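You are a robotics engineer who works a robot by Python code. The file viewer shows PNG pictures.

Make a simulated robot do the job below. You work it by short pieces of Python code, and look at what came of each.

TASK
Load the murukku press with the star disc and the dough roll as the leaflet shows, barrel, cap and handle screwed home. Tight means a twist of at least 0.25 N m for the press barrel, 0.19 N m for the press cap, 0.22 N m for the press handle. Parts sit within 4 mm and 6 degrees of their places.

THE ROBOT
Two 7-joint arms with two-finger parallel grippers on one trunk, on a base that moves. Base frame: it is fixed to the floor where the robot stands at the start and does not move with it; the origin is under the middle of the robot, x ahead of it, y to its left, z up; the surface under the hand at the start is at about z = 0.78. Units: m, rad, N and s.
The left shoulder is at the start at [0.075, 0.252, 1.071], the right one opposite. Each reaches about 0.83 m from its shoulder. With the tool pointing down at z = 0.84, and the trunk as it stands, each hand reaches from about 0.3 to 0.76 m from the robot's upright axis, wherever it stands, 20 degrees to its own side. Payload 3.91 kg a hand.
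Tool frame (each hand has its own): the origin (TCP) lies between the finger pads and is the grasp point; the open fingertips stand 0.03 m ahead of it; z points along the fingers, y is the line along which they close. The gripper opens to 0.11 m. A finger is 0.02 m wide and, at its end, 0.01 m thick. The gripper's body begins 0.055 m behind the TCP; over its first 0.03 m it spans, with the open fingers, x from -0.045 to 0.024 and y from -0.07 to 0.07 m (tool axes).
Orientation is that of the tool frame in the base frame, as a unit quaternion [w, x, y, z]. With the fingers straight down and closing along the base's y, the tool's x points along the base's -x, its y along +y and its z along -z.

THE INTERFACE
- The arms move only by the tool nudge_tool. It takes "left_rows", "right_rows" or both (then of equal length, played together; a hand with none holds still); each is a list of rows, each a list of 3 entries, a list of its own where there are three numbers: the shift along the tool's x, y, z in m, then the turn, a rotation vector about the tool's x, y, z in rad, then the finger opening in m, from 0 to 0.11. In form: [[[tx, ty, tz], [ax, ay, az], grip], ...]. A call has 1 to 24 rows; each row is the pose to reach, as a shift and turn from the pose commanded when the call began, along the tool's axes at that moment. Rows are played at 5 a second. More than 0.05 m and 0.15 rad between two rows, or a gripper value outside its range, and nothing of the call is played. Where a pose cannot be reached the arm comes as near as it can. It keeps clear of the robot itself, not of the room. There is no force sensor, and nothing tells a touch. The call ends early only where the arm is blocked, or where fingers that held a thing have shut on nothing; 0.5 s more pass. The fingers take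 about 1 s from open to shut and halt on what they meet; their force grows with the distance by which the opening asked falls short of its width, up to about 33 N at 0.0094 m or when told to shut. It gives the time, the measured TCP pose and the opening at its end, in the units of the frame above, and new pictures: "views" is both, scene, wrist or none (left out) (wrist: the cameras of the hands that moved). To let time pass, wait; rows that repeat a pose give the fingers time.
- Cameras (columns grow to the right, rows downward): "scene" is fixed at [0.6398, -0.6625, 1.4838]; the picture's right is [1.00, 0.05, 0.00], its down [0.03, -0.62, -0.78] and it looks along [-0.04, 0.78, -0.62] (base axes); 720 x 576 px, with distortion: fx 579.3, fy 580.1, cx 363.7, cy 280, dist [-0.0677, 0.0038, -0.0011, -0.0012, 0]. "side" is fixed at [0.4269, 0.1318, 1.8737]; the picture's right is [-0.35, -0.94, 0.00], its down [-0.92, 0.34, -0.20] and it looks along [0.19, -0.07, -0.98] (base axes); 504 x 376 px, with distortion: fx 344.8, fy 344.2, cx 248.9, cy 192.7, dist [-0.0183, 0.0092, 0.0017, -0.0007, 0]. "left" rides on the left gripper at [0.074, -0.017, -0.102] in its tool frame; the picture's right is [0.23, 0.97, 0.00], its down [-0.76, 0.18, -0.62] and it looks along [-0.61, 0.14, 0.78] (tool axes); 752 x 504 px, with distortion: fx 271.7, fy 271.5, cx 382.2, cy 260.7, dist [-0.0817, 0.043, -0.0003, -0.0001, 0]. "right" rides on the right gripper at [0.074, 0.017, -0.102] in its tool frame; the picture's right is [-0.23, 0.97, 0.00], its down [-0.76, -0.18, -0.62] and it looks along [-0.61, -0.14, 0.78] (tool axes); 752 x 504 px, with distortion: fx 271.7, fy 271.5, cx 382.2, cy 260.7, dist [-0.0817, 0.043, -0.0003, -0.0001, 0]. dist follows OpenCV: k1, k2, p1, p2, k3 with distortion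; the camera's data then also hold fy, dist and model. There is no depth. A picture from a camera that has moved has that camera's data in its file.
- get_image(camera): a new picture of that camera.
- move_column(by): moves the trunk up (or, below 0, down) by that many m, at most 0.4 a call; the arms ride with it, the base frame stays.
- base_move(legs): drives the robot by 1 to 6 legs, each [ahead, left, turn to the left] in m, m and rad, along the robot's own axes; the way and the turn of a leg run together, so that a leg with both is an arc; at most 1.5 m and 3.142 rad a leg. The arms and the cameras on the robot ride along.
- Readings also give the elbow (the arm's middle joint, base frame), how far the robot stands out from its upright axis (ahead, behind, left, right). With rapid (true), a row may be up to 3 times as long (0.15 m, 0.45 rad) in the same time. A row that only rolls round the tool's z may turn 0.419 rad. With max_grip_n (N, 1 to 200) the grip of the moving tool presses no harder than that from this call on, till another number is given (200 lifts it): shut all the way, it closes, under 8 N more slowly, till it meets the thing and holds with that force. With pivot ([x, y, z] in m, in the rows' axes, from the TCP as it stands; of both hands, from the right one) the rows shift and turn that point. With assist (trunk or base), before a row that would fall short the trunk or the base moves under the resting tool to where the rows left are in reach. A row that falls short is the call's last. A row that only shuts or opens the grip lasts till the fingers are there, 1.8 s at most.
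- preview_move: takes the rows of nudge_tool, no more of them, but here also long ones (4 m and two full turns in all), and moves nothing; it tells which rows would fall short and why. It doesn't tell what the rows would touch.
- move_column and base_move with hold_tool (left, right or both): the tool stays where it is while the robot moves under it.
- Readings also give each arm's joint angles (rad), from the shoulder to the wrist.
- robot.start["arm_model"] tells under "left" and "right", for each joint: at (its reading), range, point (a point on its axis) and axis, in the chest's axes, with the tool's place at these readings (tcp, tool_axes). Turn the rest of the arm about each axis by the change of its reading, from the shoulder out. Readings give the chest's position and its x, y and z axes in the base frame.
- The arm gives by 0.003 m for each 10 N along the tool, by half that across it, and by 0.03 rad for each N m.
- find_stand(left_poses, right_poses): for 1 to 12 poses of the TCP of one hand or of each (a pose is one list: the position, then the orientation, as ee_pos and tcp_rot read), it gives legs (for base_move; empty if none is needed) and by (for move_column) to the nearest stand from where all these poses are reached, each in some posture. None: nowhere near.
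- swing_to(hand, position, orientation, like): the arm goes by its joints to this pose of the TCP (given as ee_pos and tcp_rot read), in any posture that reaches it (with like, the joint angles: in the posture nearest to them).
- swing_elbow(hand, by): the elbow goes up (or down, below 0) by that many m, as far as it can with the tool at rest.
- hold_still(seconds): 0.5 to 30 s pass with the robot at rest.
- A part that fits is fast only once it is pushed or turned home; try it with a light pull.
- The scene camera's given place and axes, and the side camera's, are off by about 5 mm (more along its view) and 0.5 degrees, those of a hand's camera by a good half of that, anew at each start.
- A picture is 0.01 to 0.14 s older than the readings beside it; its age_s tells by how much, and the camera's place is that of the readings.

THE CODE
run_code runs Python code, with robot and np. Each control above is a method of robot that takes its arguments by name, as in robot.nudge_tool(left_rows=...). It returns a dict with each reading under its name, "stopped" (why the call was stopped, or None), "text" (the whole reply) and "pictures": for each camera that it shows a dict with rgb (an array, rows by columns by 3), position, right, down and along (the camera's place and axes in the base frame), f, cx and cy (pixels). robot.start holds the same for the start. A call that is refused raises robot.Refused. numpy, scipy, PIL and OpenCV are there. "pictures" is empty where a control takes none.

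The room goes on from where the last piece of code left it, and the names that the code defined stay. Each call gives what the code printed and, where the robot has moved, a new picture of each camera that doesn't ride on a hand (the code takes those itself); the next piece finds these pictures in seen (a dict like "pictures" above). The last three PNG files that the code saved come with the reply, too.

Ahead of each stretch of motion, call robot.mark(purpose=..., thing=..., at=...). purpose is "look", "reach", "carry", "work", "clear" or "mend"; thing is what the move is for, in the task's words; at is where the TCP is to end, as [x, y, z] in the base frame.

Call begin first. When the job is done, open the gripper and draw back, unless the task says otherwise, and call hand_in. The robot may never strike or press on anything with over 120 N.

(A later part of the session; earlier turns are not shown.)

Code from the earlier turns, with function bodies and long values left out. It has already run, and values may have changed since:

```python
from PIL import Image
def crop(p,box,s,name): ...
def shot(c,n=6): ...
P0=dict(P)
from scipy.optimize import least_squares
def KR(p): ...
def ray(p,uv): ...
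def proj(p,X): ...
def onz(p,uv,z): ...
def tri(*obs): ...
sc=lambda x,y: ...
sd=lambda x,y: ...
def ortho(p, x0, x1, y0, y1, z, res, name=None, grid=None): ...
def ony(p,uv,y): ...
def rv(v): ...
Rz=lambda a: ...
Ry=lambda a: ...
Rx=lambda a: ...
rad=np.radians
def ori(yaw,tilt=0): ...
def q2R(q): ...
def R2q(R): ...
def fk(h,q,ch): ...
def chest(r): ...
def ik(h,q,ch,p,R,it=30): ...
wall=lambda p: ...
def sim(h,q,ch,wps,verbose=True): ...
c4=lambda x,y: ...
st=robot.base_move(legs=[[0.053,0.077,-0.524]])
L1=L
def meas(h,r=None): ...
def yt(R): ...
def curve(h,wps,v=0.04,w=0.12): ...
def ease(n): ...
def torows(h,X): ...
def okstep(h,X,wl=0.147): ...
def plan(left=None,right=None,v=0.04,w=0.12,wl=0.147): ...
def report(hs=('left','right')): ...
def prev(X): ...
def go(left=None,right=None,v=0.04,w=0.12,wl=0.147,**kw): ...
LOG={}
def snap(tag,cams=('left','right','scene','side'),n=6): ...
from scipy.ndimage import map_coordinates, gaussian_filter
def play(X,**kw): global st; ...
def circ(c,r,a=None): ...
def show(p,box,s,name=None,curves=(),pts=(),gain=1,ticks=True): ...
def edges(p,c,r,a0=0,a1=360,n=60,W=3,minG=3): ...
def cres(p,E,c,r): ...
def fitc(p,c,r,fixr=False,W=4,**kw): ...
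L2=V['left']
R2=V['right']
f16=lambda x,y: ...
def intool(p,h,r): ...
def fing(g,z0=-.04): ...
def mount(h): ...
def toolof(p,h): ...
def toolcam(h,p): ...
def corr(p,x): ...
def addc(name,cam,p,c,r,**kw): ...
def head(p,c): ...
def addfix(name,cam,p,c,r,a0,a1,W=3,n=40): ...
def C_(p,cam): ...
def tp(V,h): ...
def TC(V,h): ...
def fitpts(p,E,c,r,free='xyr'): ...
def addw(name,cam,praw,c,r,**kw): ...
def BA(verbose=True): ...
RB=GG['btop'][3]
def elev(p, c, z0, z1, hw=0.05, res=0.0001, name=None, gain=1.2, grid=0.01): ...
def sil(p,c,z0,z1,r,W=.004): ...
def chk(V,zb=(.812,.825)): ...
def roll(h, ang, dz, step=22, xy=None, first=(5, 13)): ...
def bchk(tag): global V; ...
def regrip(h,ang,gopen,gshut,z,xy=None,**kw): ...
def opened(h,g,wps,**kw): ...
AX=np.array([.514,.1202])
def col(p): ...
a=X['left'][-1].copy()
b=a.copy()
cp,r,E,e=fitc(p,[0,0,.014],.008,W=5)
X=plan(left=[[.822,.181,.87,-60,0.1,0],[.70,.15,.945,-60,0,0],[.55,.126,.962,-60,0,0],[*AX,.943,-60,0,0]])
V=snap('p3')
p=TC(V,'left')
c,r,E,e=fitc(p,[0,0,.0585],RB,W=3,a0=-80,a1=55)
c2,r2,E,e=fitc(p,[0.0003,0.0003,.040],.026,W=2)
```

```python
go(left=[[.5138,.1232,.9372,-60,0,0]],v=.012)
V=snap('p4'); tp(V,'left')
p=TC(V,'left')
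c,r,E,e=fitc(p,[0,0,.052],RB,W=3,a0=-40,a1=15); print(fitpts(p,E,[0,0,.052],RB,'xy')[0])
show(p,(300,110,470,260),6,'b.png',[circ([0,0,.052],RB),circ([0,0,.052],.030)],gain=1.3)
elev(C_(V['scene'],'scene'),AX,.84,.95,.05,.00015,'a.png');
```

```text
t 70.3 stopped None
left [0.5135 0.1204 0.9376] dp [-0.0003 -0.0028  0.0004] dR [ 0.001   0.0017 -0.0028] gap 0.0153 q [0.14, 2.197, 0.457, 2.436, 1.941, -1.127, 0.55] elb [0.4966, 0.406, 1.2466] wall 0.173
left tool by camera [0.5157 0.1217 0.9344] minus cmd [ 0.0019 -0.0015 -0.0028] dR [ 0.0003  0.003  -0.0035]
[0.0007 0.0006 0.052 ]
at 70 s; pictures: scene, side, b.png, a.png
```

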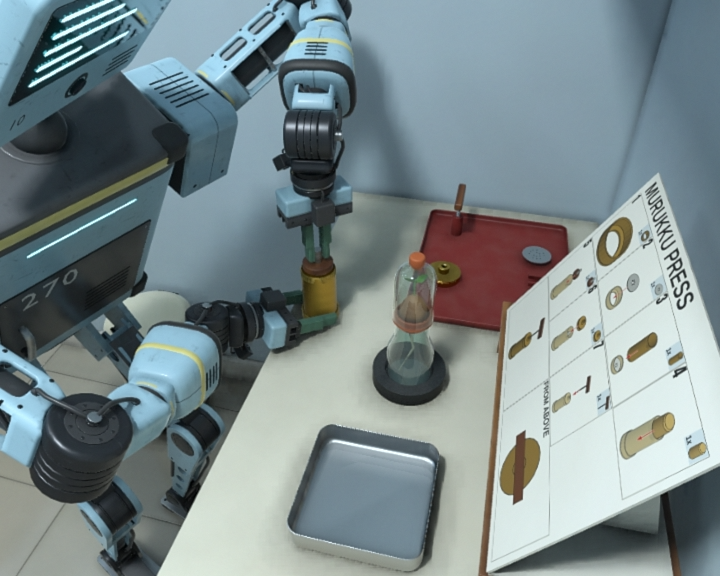

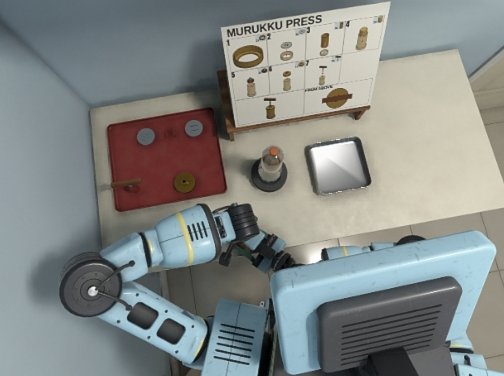

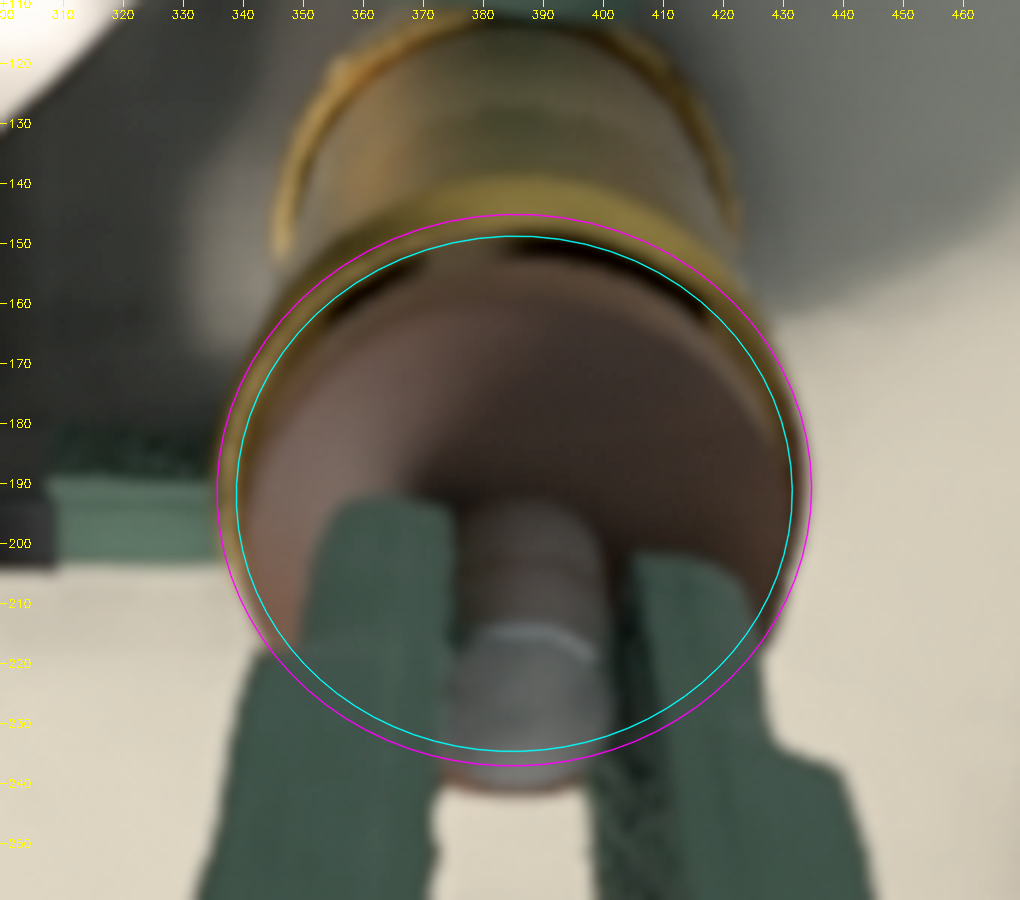

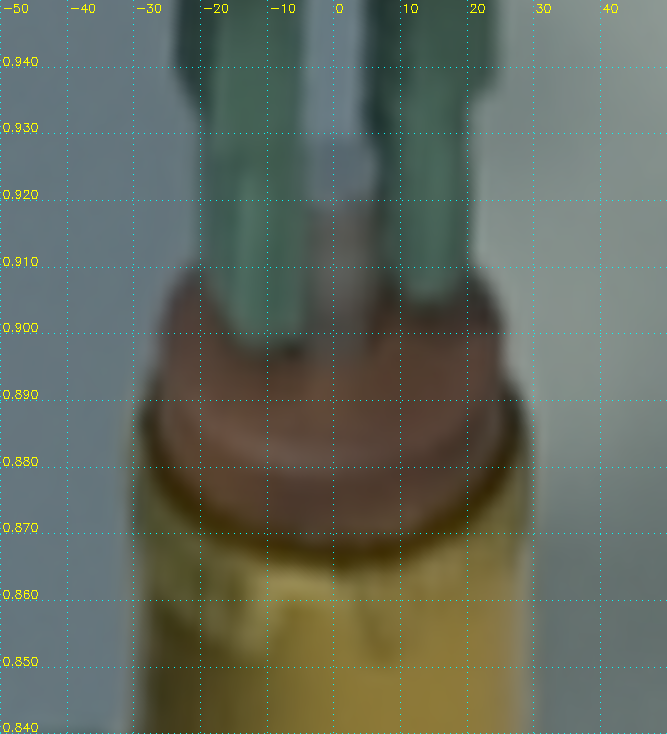

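```python
go(left=[[.5138,.1232,.922,-60,0,0],[.5137,.1222,.8922,-60,0,0]],v=.012)
V=snap('p5'); tp(V,'left'); tp(V,'right')
p=TC(V,'left')
c,r,E,e=fitc(p,[0,0,.008],RB,fixr=True,W=4); print(c,e)
print(fitc(p,cp,.008,W=3)[:2])
show(p,(290,140,480,300),5.5,'b.png',[circ(c,RB)],gain=1.5)
show(V['scene'],(270,210,370,330),7,'a.png');
```

```text
t 71.3 stopped None
left [0.5124 0.12   0.895 ] dp [-0.0013 -0.0022  0.0028] dR [ 0.0007 -0.0027 -0.0045] gap 0.0154 q [0.021, 2.227, 0.414, 2.459, 1.787, -1.016, 0.632] elb [0.5118, 0.385, 1.2401] wall 0.191
left tool by camera [0.5134 0.1208 0.8929] minus cmd [-0.0003 -0.0014  0.0007] dR [ 0.0017 -0.0016 -0.0042]
right tool by camera [0.4977 0.1102 0.8006] minus cmd [-0.0002  0.0009  0.0021] dR [-0.004   0.0027 -0.0051]
[0.0013 0.0013 0.0074] 0.21021236548916078
(array([ 0.0007, -0.0003,  0.014 ]), np.float64(0.008013592453770787))
at 71 s; pictures: scene, side, b.png, a.png
```

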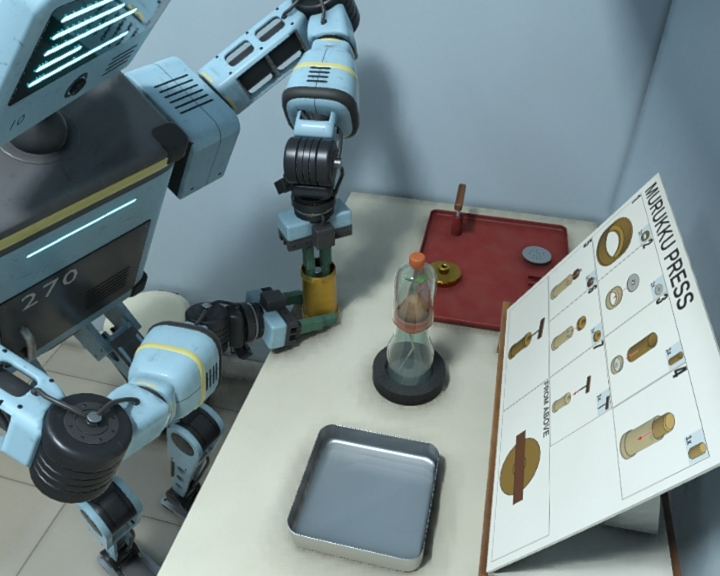

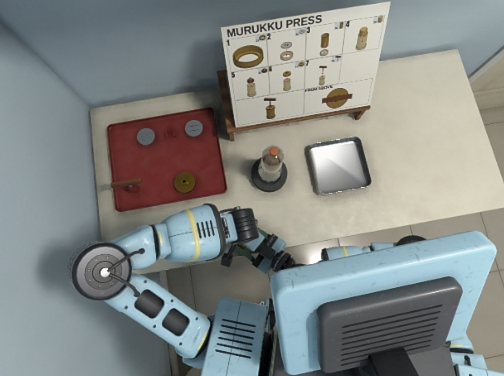

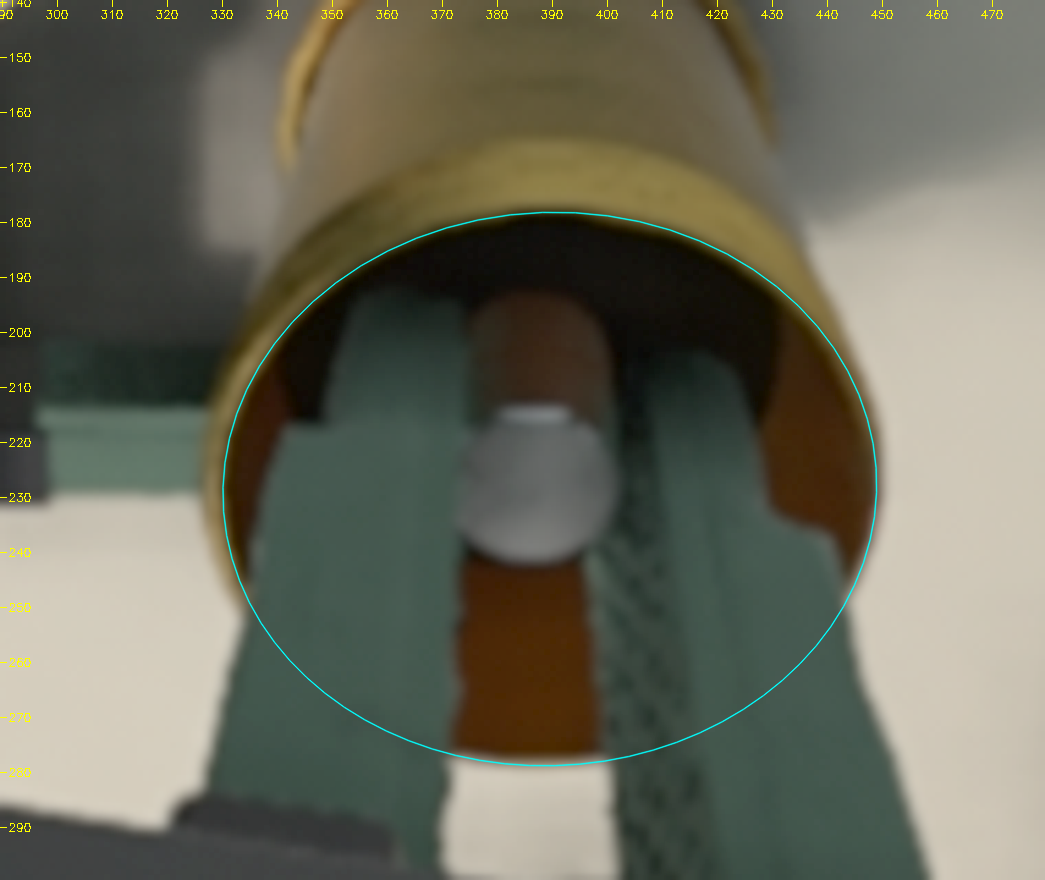

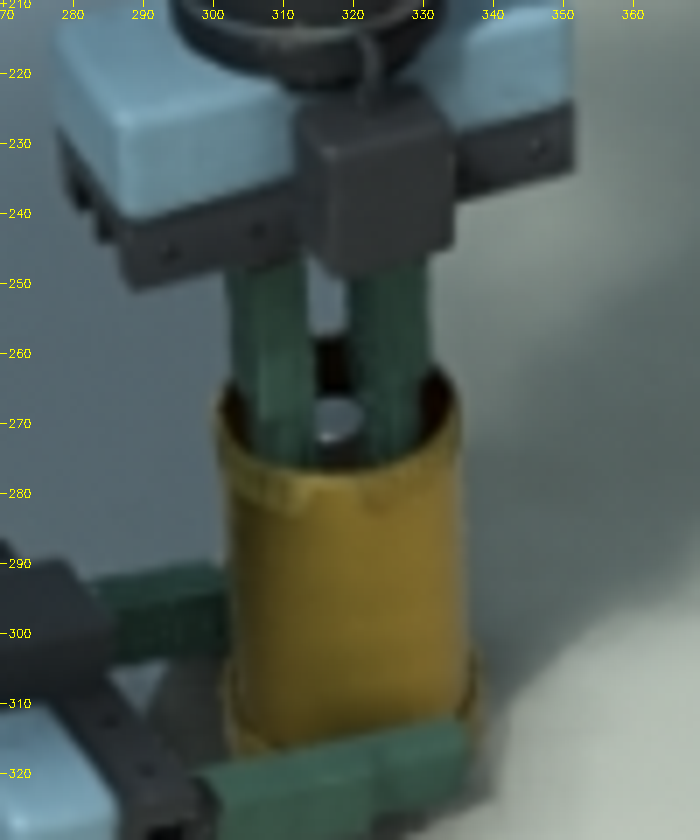

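```python
obs=[]
for p,a in [(C_(L1,'left'),(-80,120)),(C_(LOG['p1']['left'],'left'),(-85,35)),(C_(L2,'left'),(-70,30)),(C_(P0['side'],'side'),(-60,100))]:
    c,r,E,e=fitc(p,[.741,.237,.798],.033,W=5,a0=a[0],a1=a[1]); print(c,r,e); obs.append((p,E))
o=least_squares(lambda x:np.concatenate([cres(p,E,x[:3],x[3]) for p,E in obs]),[.741,.237,.798,.033],x_scale=.001,loss='soft_l1'); print(o.x); CP=o.x
ims=[elev(C_(P0['scene'],'scene'),CP,.75,.84,.045,.00015)[0],elev(C_(R2,'right'),CP,.75,.84,.045,.00015)[0]]; Image.fromarray(np.hstack(ims)).save('a.png')
X=opened('left',.023,[[.5139,.1226,.926,-59,0,.023],[.55,.135,.94,-46,0,.05],[.70,.215,.89,5,0,.086],[CP[0]-.002,CP[1]-.001,.845,22,0,.086]],w=.14); prev(X); print(X['left'][:5])
sim('left',st['left_joint angles'],chest(st),[(str(i),x[:3],ori(*x[3:5])) for i,x in enumerate(X['left'])][1::2]);
```

```text
[0.7401 0.2361 0.798 ] 0.0334688664125914 0.10167732646488874
[0.7421 0.2366 0.798 ] 0.03349571355484783 0.11505915555166621
[0.7403 0.2381 0.798 ] 0.033847840630805266 0.09819188618050279
[0.7406 0.2374 0.798 ] 0.03347166156403606 0.12348623613260114
[0.7409 0.2364 0.7944 0.0341]
15 rows: every row is in reach
[[  0.5137   0.1222   0.8922 -60.       0.       0.023 ]
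 [  0.5137   0.1223   0.9097 -59.7866   0.       0.023 ]
 [  0.5151   0.1231   0.9291 -58.2685   0.       0.0241]
 [  0.5357   0.1299   0.9383 -50.9058   0.       0.0411]
 [  0.5583   0.1384   0.9398 -43.1261   0.       0.0533]]
1        [ 0.07  2.21  0.42  2.45  1.84 -1.06  0.6 ] elb [0.51 0.4  1.24] wall 0.182 err 0.000
3        [ 0.17  2.17  0.4   2.38  1.94 -1.14  0.63] elb [0.49 0.41 1.25] wall 0.168 err 0.000
5        [ 0.19  2.14  0.32  2.26  1.94 -1.17  0.72] elb [0.49 0.42 1.24] wall 0.158 err 0.000
7        [ 0.18  2.11  0.25  2.12  1.93 -1.17  0.82] elb [0.49 0.43 1.23] wall 0.152 err 0.000
9        [ 0.12  2.1   0.2   1.98  1.93 -1.14  0.91] elb [0.5  0.43 1.22] wall 0.151 err 0.000
11       [ 0.03  2.1   0.19  1.83  1.95 -1.1   1.02] elb [0.51 0.42 1.21] wall 0.153 err 0.000
13       [-0.11  2.12  0.2   1.7   1.98 -1.02  1.14] elb [0.53 0.41 1.19] wall 0.162 err 0.000
at 71 s; pictures: scene, side, a.png
```

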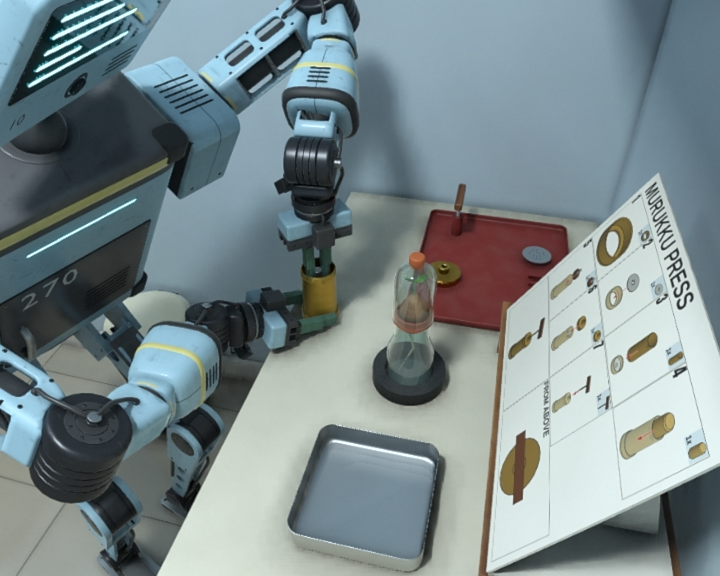

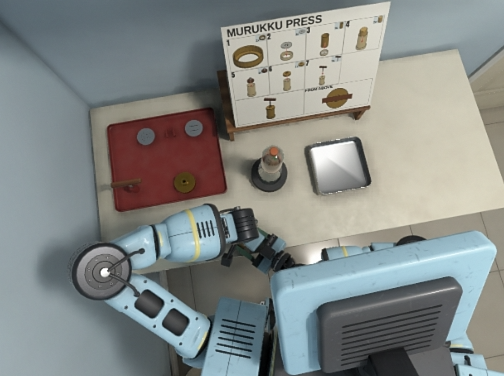

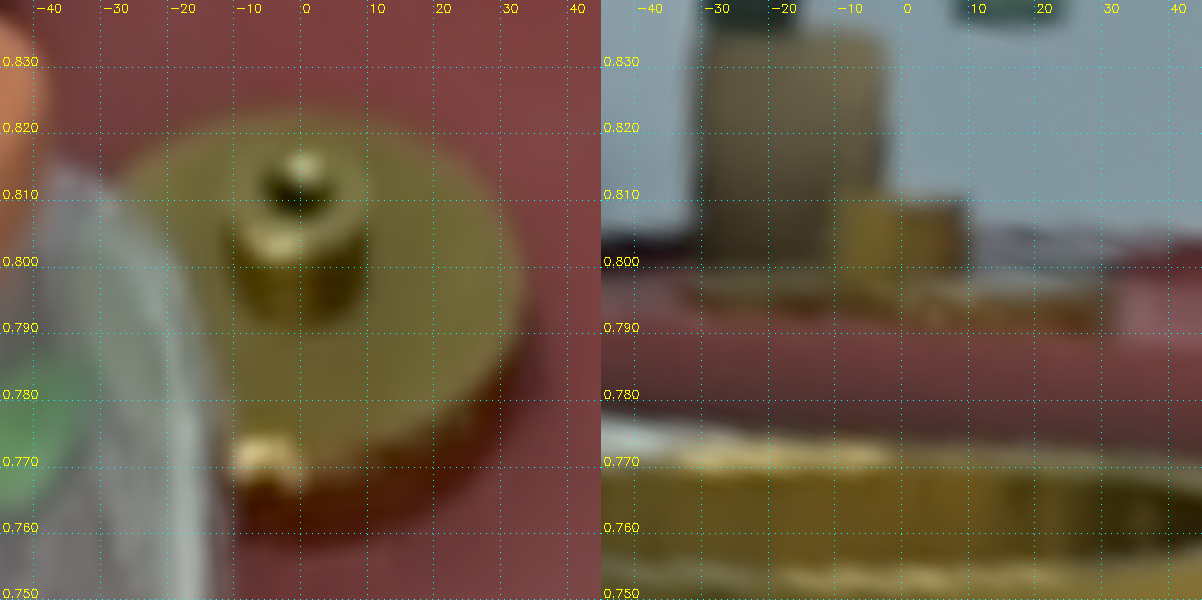

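```python
X=opened('left',.023,[[.5139,.1226,.926,-59,0,.023],[.55,.135,.94,-49,0,.026],[.70,.215,.89,-10,0,.086],[CP[0]-.002,CP[1]-.001,.845,0,0.2,.086]],w=.14)
robot.mark(purpose='reach',thing='press cap',at=[CP[0],CP[1],.816])
play(X)
V=snap('c1'); tp(V,'left')
p=C_(V['left'],'left'); c,r,E,e=fitc(p,[*CP[:2],.797],.0335,W=4,a0=-80,a1=110); print(c,r,e)
show(p,(0,0,752,504),1.6,'a.png');show(p,(300,110,470,260),6,'b.png',[circ(c,r),circ([c[0],c[1],.810],.010),circ([c[0],c[1],.784],r)],gain=1.3); show(V['side'],(220,212,270,262),12,'c.png');
```

```text
t 74.4 stopped None
left [0.7388 0.234  0.8452] dp [-0.0001 -0.0014  0.0002] dR [ 0.002   0.0055 -0.002 ] gap 0.0847 q [-0.169, 2.091, 0.258, 1.674, 1.957, -1.04, 0.798] elb [0.5317, 0.4123, 1.1828] wall 0.161
left tool by camera [0.7392 0.2347 0.8443] minus cmd [ 0.0003 -0.0007 -0.0007] dR [ 0.0012  0.0073 -0.0027]
[0.7415 0.238  0.797 ] 0.03345020973223621 0.19779666034597626
at 74 s; pictures: scene, side, a.png, b.png, c.png
```

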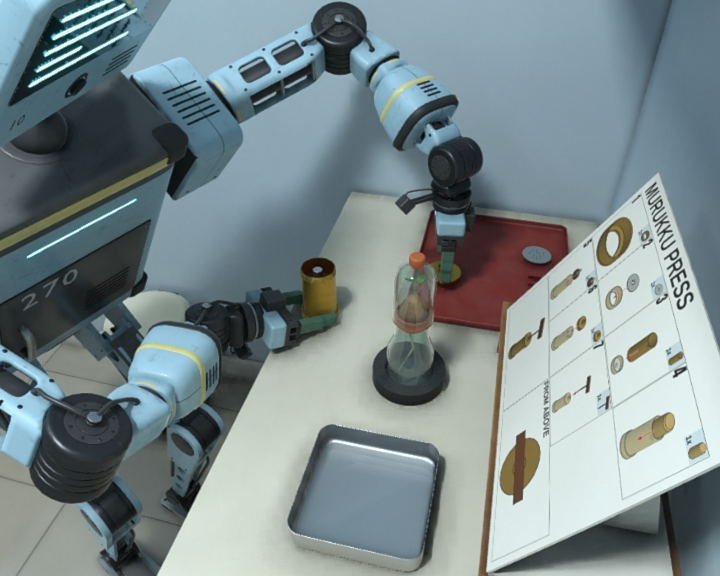

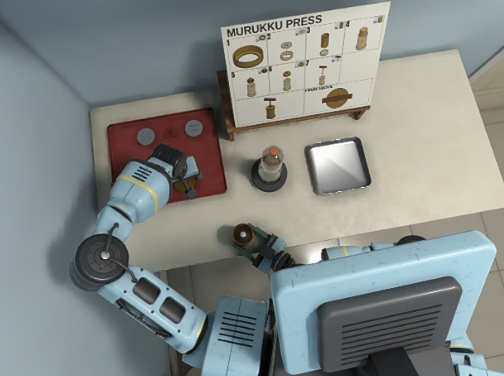

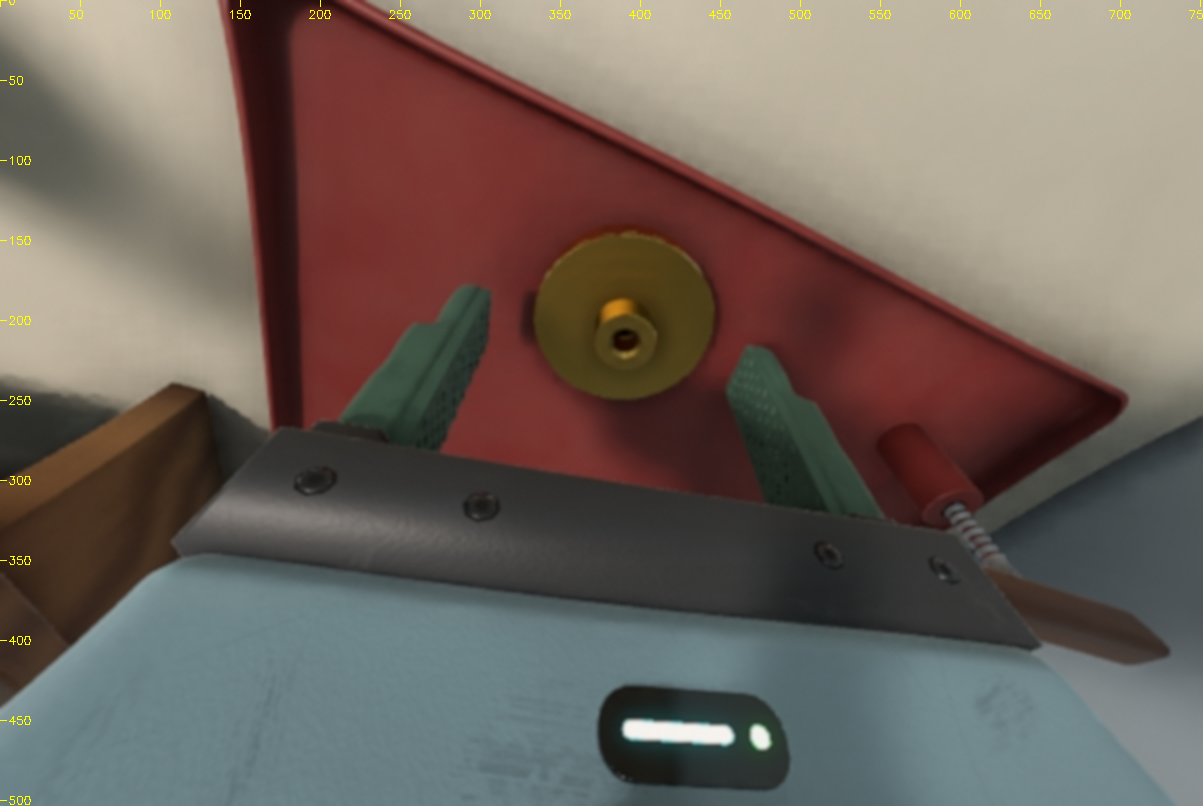

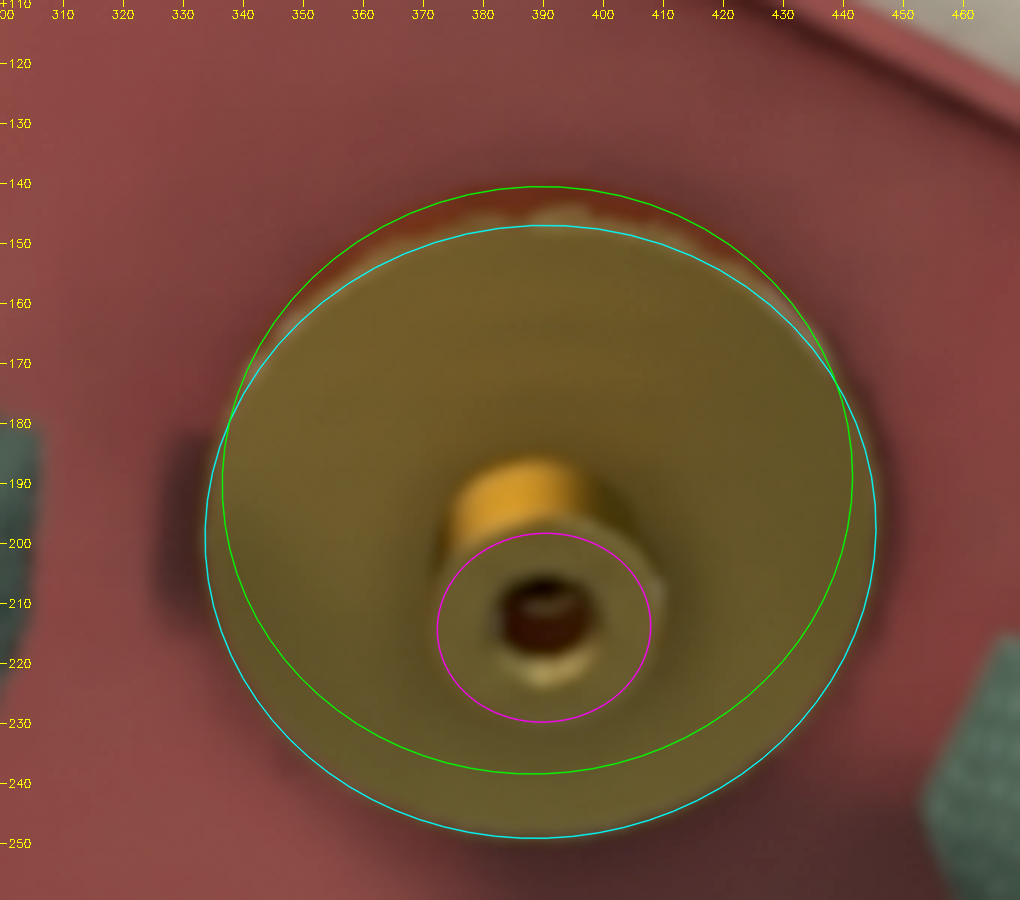

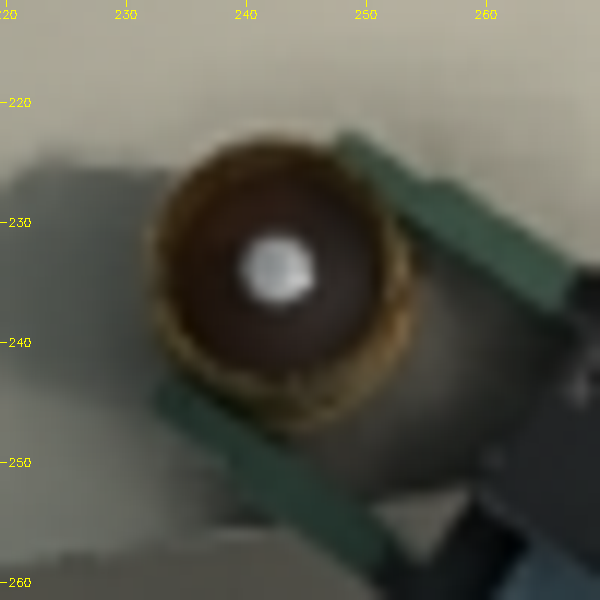

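```python
go(left=[[.7408,.2382,.8168,0,.5,.079]],v=.02)
V=snap('c2',('left',)); tp(V,'left')
def capfit(V,z=.0185,c0=(0,0),W=4):
    p=TC(V,'left'); E=edges(p,[*c0,z],.0338,a0=70,a1=270,W=W); c,r,res=fitpts(p,E,[*c0,z],.0338); print('cap',c,r,np.median(abs(res)))
    show(p,(295,130,480,300),6,'b.png',[circ(c,r),circ(c-[0,0,.013],.0105),circ(c-[0,0,.013],.005),circ(c+[0,0,.013],r)],gain=1.3); return c,r
c,r=capfit(V)
```

```text
t 75.2 stopped None
left [0.7398 0.2382 0.8157] dp [-0.001   0.     -0.0011] dR [ 0.      0.0007 -0.002 ] gap 0.0785 q [-0.244, 2.089, 0.262, 1.663, 1.93, -0.969, 0.805] elb [0.5383, 0.4028, 1.1694] wall 0.169
left tool by camera [0.7398 0.2388 0.8161] minus cmd [-0.001   0.0006 -0.0007] dR [ 0.002   0.0036 -0.0016]
cap [-0.0006 -0.0004  0.0185] 0.03359538943577129 0.1
at 75 s; pictures: scene, side, b.png
```

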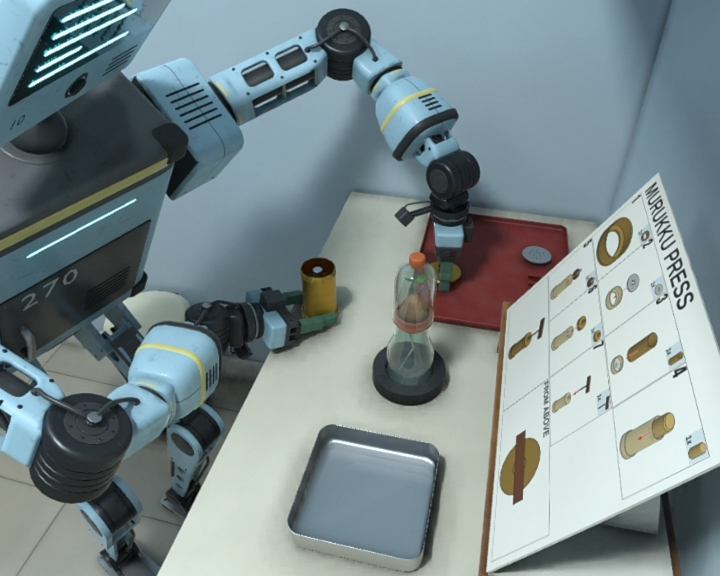

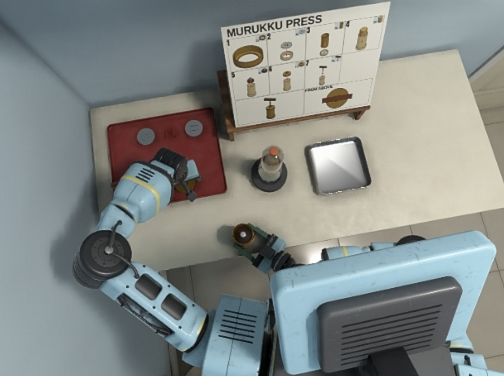

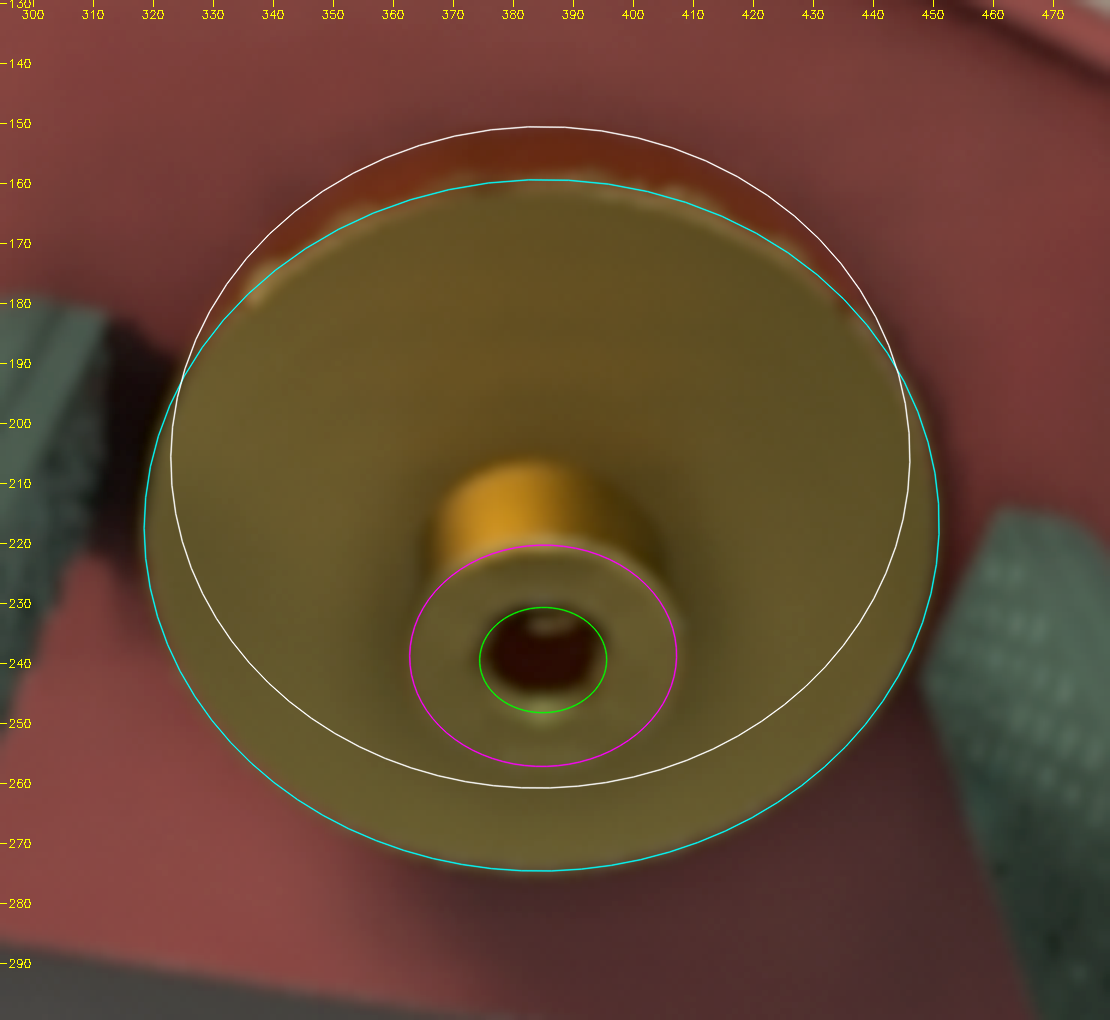

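```python
a=[.7412,.2380,.8168,0,.5]
play({'left':np.array([a+[.076],a+[.05]])},max_grip_n=20)
V=snap('c3',('left',)); tp(V,'left'); ccap,rcap=capfit(V)
if st['left_finger_gap']>.063:
    X=plan(left=[[.738,.236,.85,3,.4,.05],[.65,.18,.925,32,.1,.05],[.545,.131,.945,60,0,.05],[.5140,.1208,.927,66,0,.05]],w=.14); prev(X)
    robot.mark(purpose='carry',thing='press cap',at=[*AX,.91])
    play(X)
    V=snap('c4'); tp(V,'left'); capfit(V,c0=ccap[:2],W=2)
    p=TC(V,'left'); show(p,(310,90,460,220),7,'c.png',gain=1.3)
    elev(C_(V['scene'],'scene'),AX,.82,.95,.05,.00015,'a.png');
```

```text
t 76.4 stopped None
left [0.7415 0.2385 0.8151] dp [ 0.0003  0.0005 -0.0017] dR [0.     0.0007 0.    ] gap 0.0667 q [-0.25, 2.091, 0.265, 1.658, 1.932, -0.969, 0.799] elb [0.5386, 0.4055, 1.1715] wall 0.166
left tool by camera [0.741  0.2404 0.8153] minus cmd [-0.0002  0.0024 -0.0015] dR [ 0.0014  0.0042 -0.0028]
cap [0.0004 0.0002 0.0185] 0.03362059337744519 0.2
12 rows: every row is in reach
t 79.3 stopped None
left [0.5126 0.122  0.9269] dp [-0.0014  0.0012 -0.0001] dR [0.0006 0.0028 0.0002] gap 0.0667 q [0.215, 2.36, 0.295, 2.447, 1.997, -0.935, 2.693] elb [0.4779, 0.3738, 1.2892] wall 0.208
left tool by camera [0.5117 0.1222 0.926 ] minus cmd [-0.0023  0.0014 -0.001 ] dR [0.0011 0.0015 0.0003]
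cap [0.0006 0.     0.0185] 0.033453846240815155 0.2
at 79 s; pictures: scene, side, b.png, c.png, a.png
```

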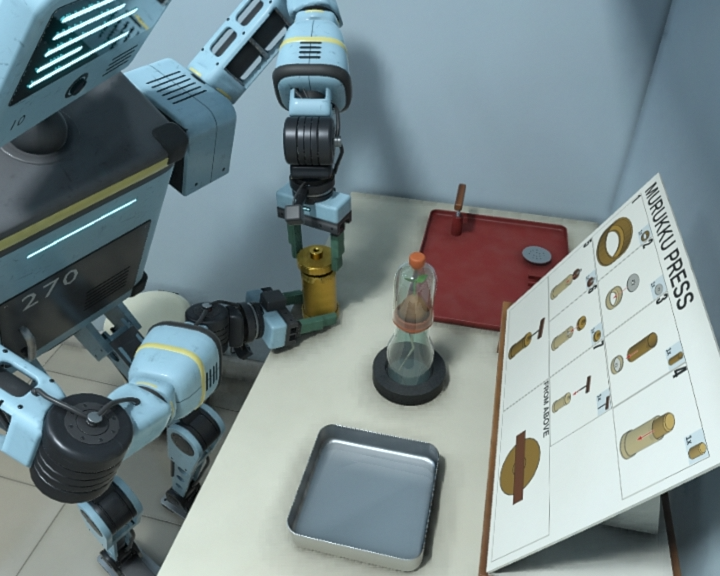

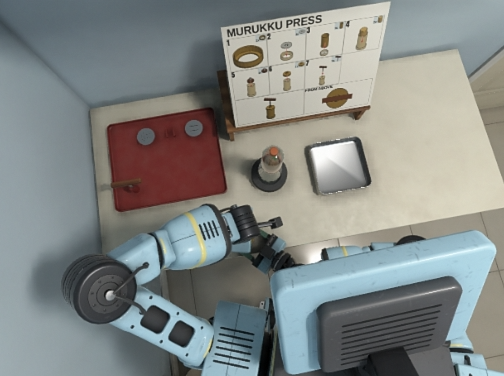

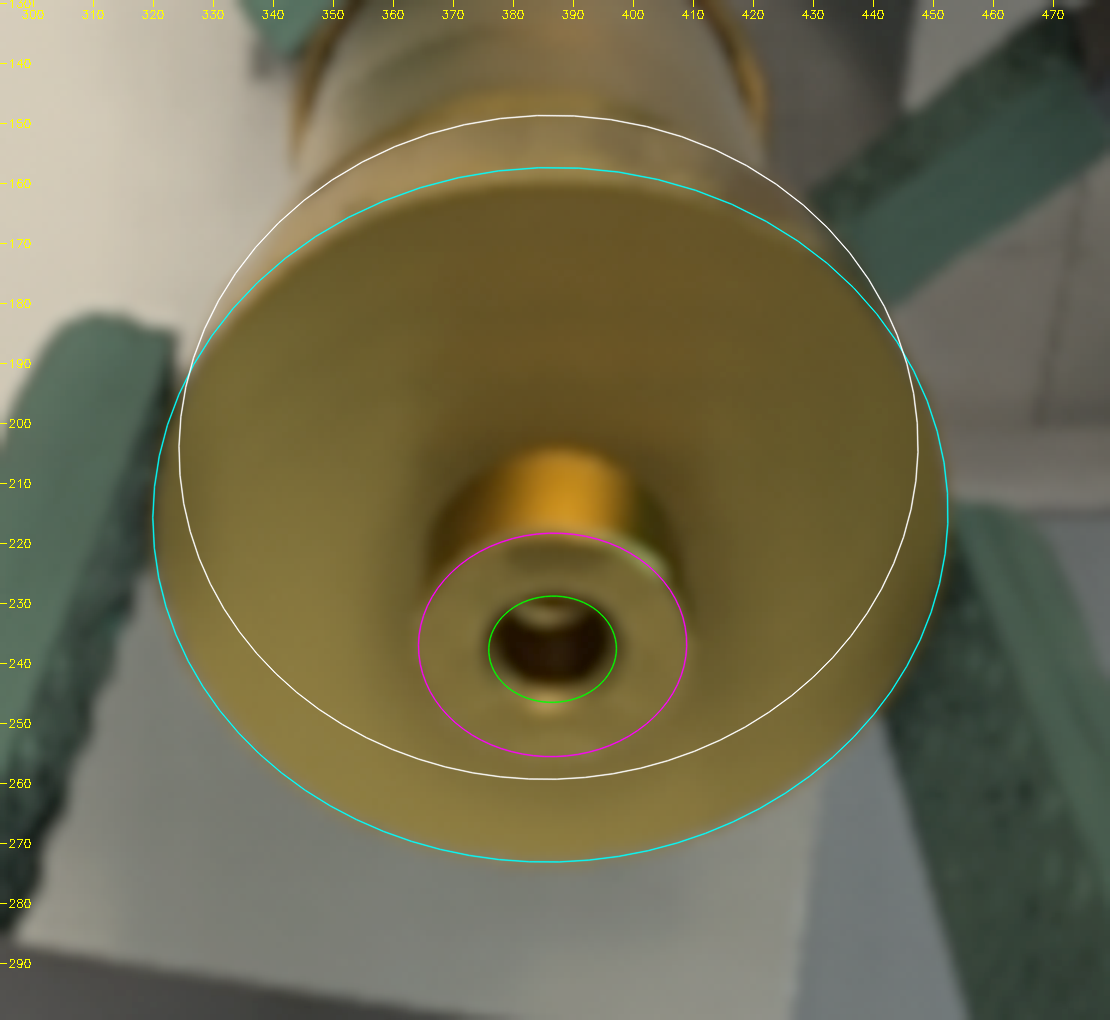

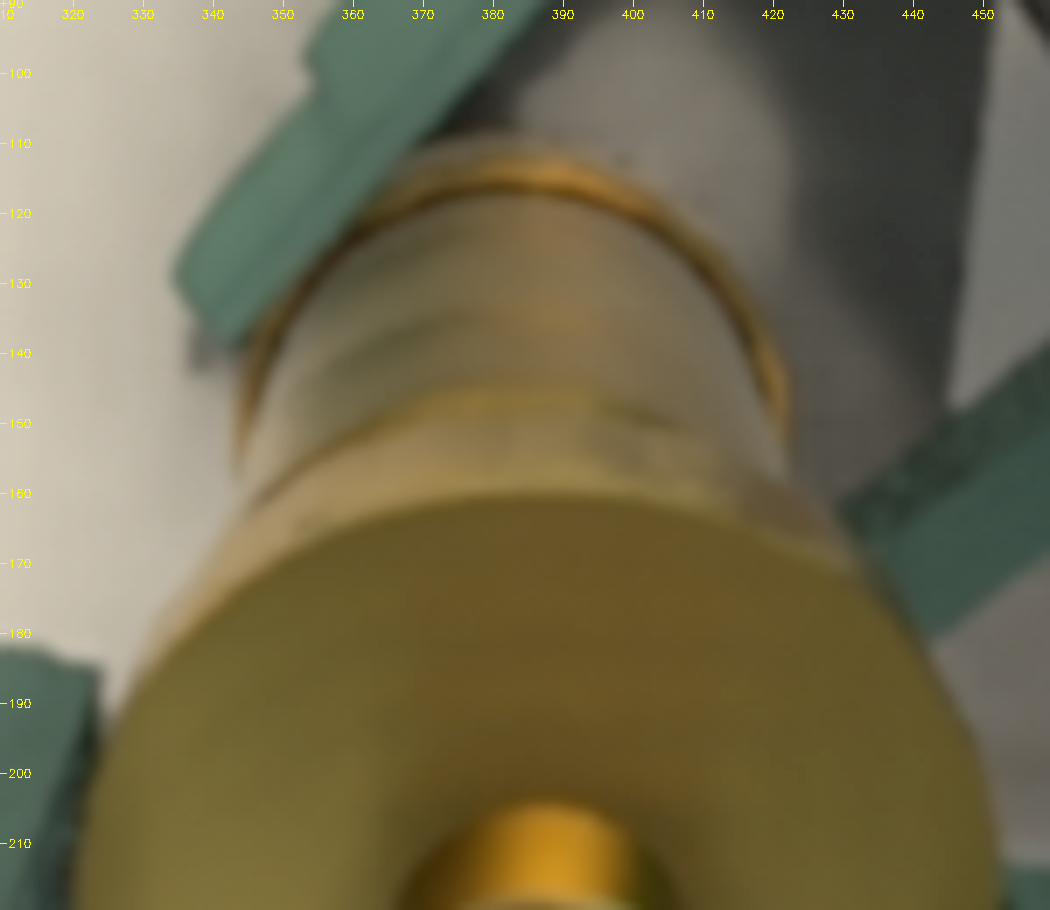

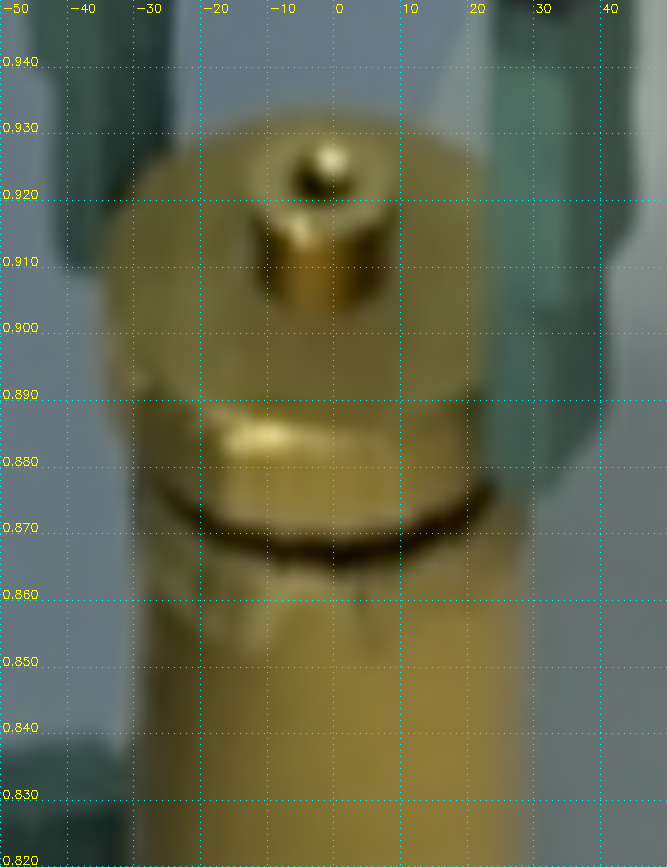

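```python
def darkline(p,c,r,a0,a1,W=3,n=40):
    a=rad(np.linspace(a0,a1,n)); u=proj(p,circ(c,r,a)); t=proj(p,circ(c,r,a+.01))-u
    nrm=np.c_[t[:,1],-t[:,0]]; nrm/=np.linalg.norm(nrm,axis=1)[:,None]; s=np.arange(-W,W+.01,.1); Q=u[:,None]+s[None,:,None]*nrm[:,None]
    v=map_coordinates(p['rgb'].astype(float).sum(2),[Q[...,1],Q[...,0]],order=3); k=v.argmin(1); return Q[np.arange(n),k][(k>0)&(k<len(s)-1)]
def ringin(V,zt):
    p=TC(V,'left'); z=zt-.7975; E=np.vstack([darkline(p,[0,0,z],.031,-88,-70,n=8),darkline(p,[0,0,z],.031,-35,60)]); c,r,res=fitpts(p,E,[0,0,z],.031,'xy'); print('ring in tool',c,np.median(abs(res))); return c
ringin(LOG['hold2'],.8848); ringin(LOG['scr6'],.8805); ringin(V,.9265)
print(fitpts(p,[(347,160),(355,153.5),(365,148),(375,145.2),(385,144.3),(395,145.3),(405,148.7)],[0,0,.0515],.030,'xy'))
p4=TC(LOG['p4'],'left'); print('ref p4',fitpts(p4,[(355,149.5),(365,143.3),(375,139.8),(386,138.6),(397,139.8),(408,144),(418,151)],[0,0,.062],.030,'xy'))
print(sil(C_(V['scene'],'scene'),AX,.845,.86,.030))
for k in('c1','c4'):
    pd=C_(LOG[k]['side'],'side')
ps=C_(LOG['c1']['scene'],'scene'); print('barrel by scene',fitc(ps,[*AX,.885],RB,W=2)[:2])
ps=C_(V['scene'],'scene'); print('cap by scene',fitc(ps,[*AX,.908],.0335,W=2,a0=60,a1=135)[:2], fitc(ps,[AX[0]-.0015,AX[1],.921],.0105,W=1.5,a0=200,a1=360)[:2])
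```

```text
ring in tool [-0.0008 -0.0001  0.0873] 0.1
ring in tool [-0.0017 -0.0002  0.083 ] 0.1
ring in tool [-0.0006 -0.0013  0.129 ] 0.1
(array([ 0.0004, -0.0007,  0.0515]), 0.03, array([ 0. , -0.2,  0. ,  0. ,  0.1,  0.1, -0.2]))
ref p4 (array([0.0009, 0.    , 0.062 ]), 0.03, array([-0.1, -0.1,  0.1,  0.1,  0.2, -0. , -0.2]))
(np.float64(-0.0005), np.float64(0.0288), array([0.9877, 0.1565]))
barrel by scene (array([0.513 , 0.1219, 0.885 ]), np.float64(0.028397416816244126))
cap by scene (array([0.5112, 0.1281, 0.908 ]), np.float64(0.028528673170787746)) (array([0.5121, 0.1195, 0.921 ]), np.float64(0.009540862221710987))
at 79 s; pictures: none, as the robot has not moved
```

```python
go(left=[[.5150,.1206,.921,66,0,.05],[.5150,.1206,.9135,66,0,.05]],v=.007)
V=snap('c5'); t,_=tp(V,'left'); tp(V,'right'); capfit(V,c0=ccap[:2],W=2); ringin(V,t[2])
elev(C_(V['scene'],'scene'),AX,.82,.95,.05,.00015,'a.png');
```

```text
t 79.9 stopped None
left [0.5158 0.1203 0.9146] dp [ 0.0008 -0.0003  0.0011] dR [ 0.0039  0.0049 -0.0014] gap 0.0667 q [0.173, 2.37, 0.288, 2.442, 1.963, -0.906, 2.707] elb [0.4862, 0.366, 1.2868] wall 0.214
left tool by camera [0.5137 0.1215 0.9162] minus cmd [-0.0013  0.0009  0.0027] dR [ 0.0048  0.0037 -0.0001]
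right tool by camera [0.4977 0.1103 0.8006] minus cmd [-0.0003  0.001   0.0021] dR [-0.0037  0.0025 -0.0047]
cap [0.0003 0.0001 0.0185] 0.03356905008951668 0.2
ring in tool [-0.0002  0.0007  0.1187] 0.1
at 80 s; pictures: scene, side, b.png, a.png
```

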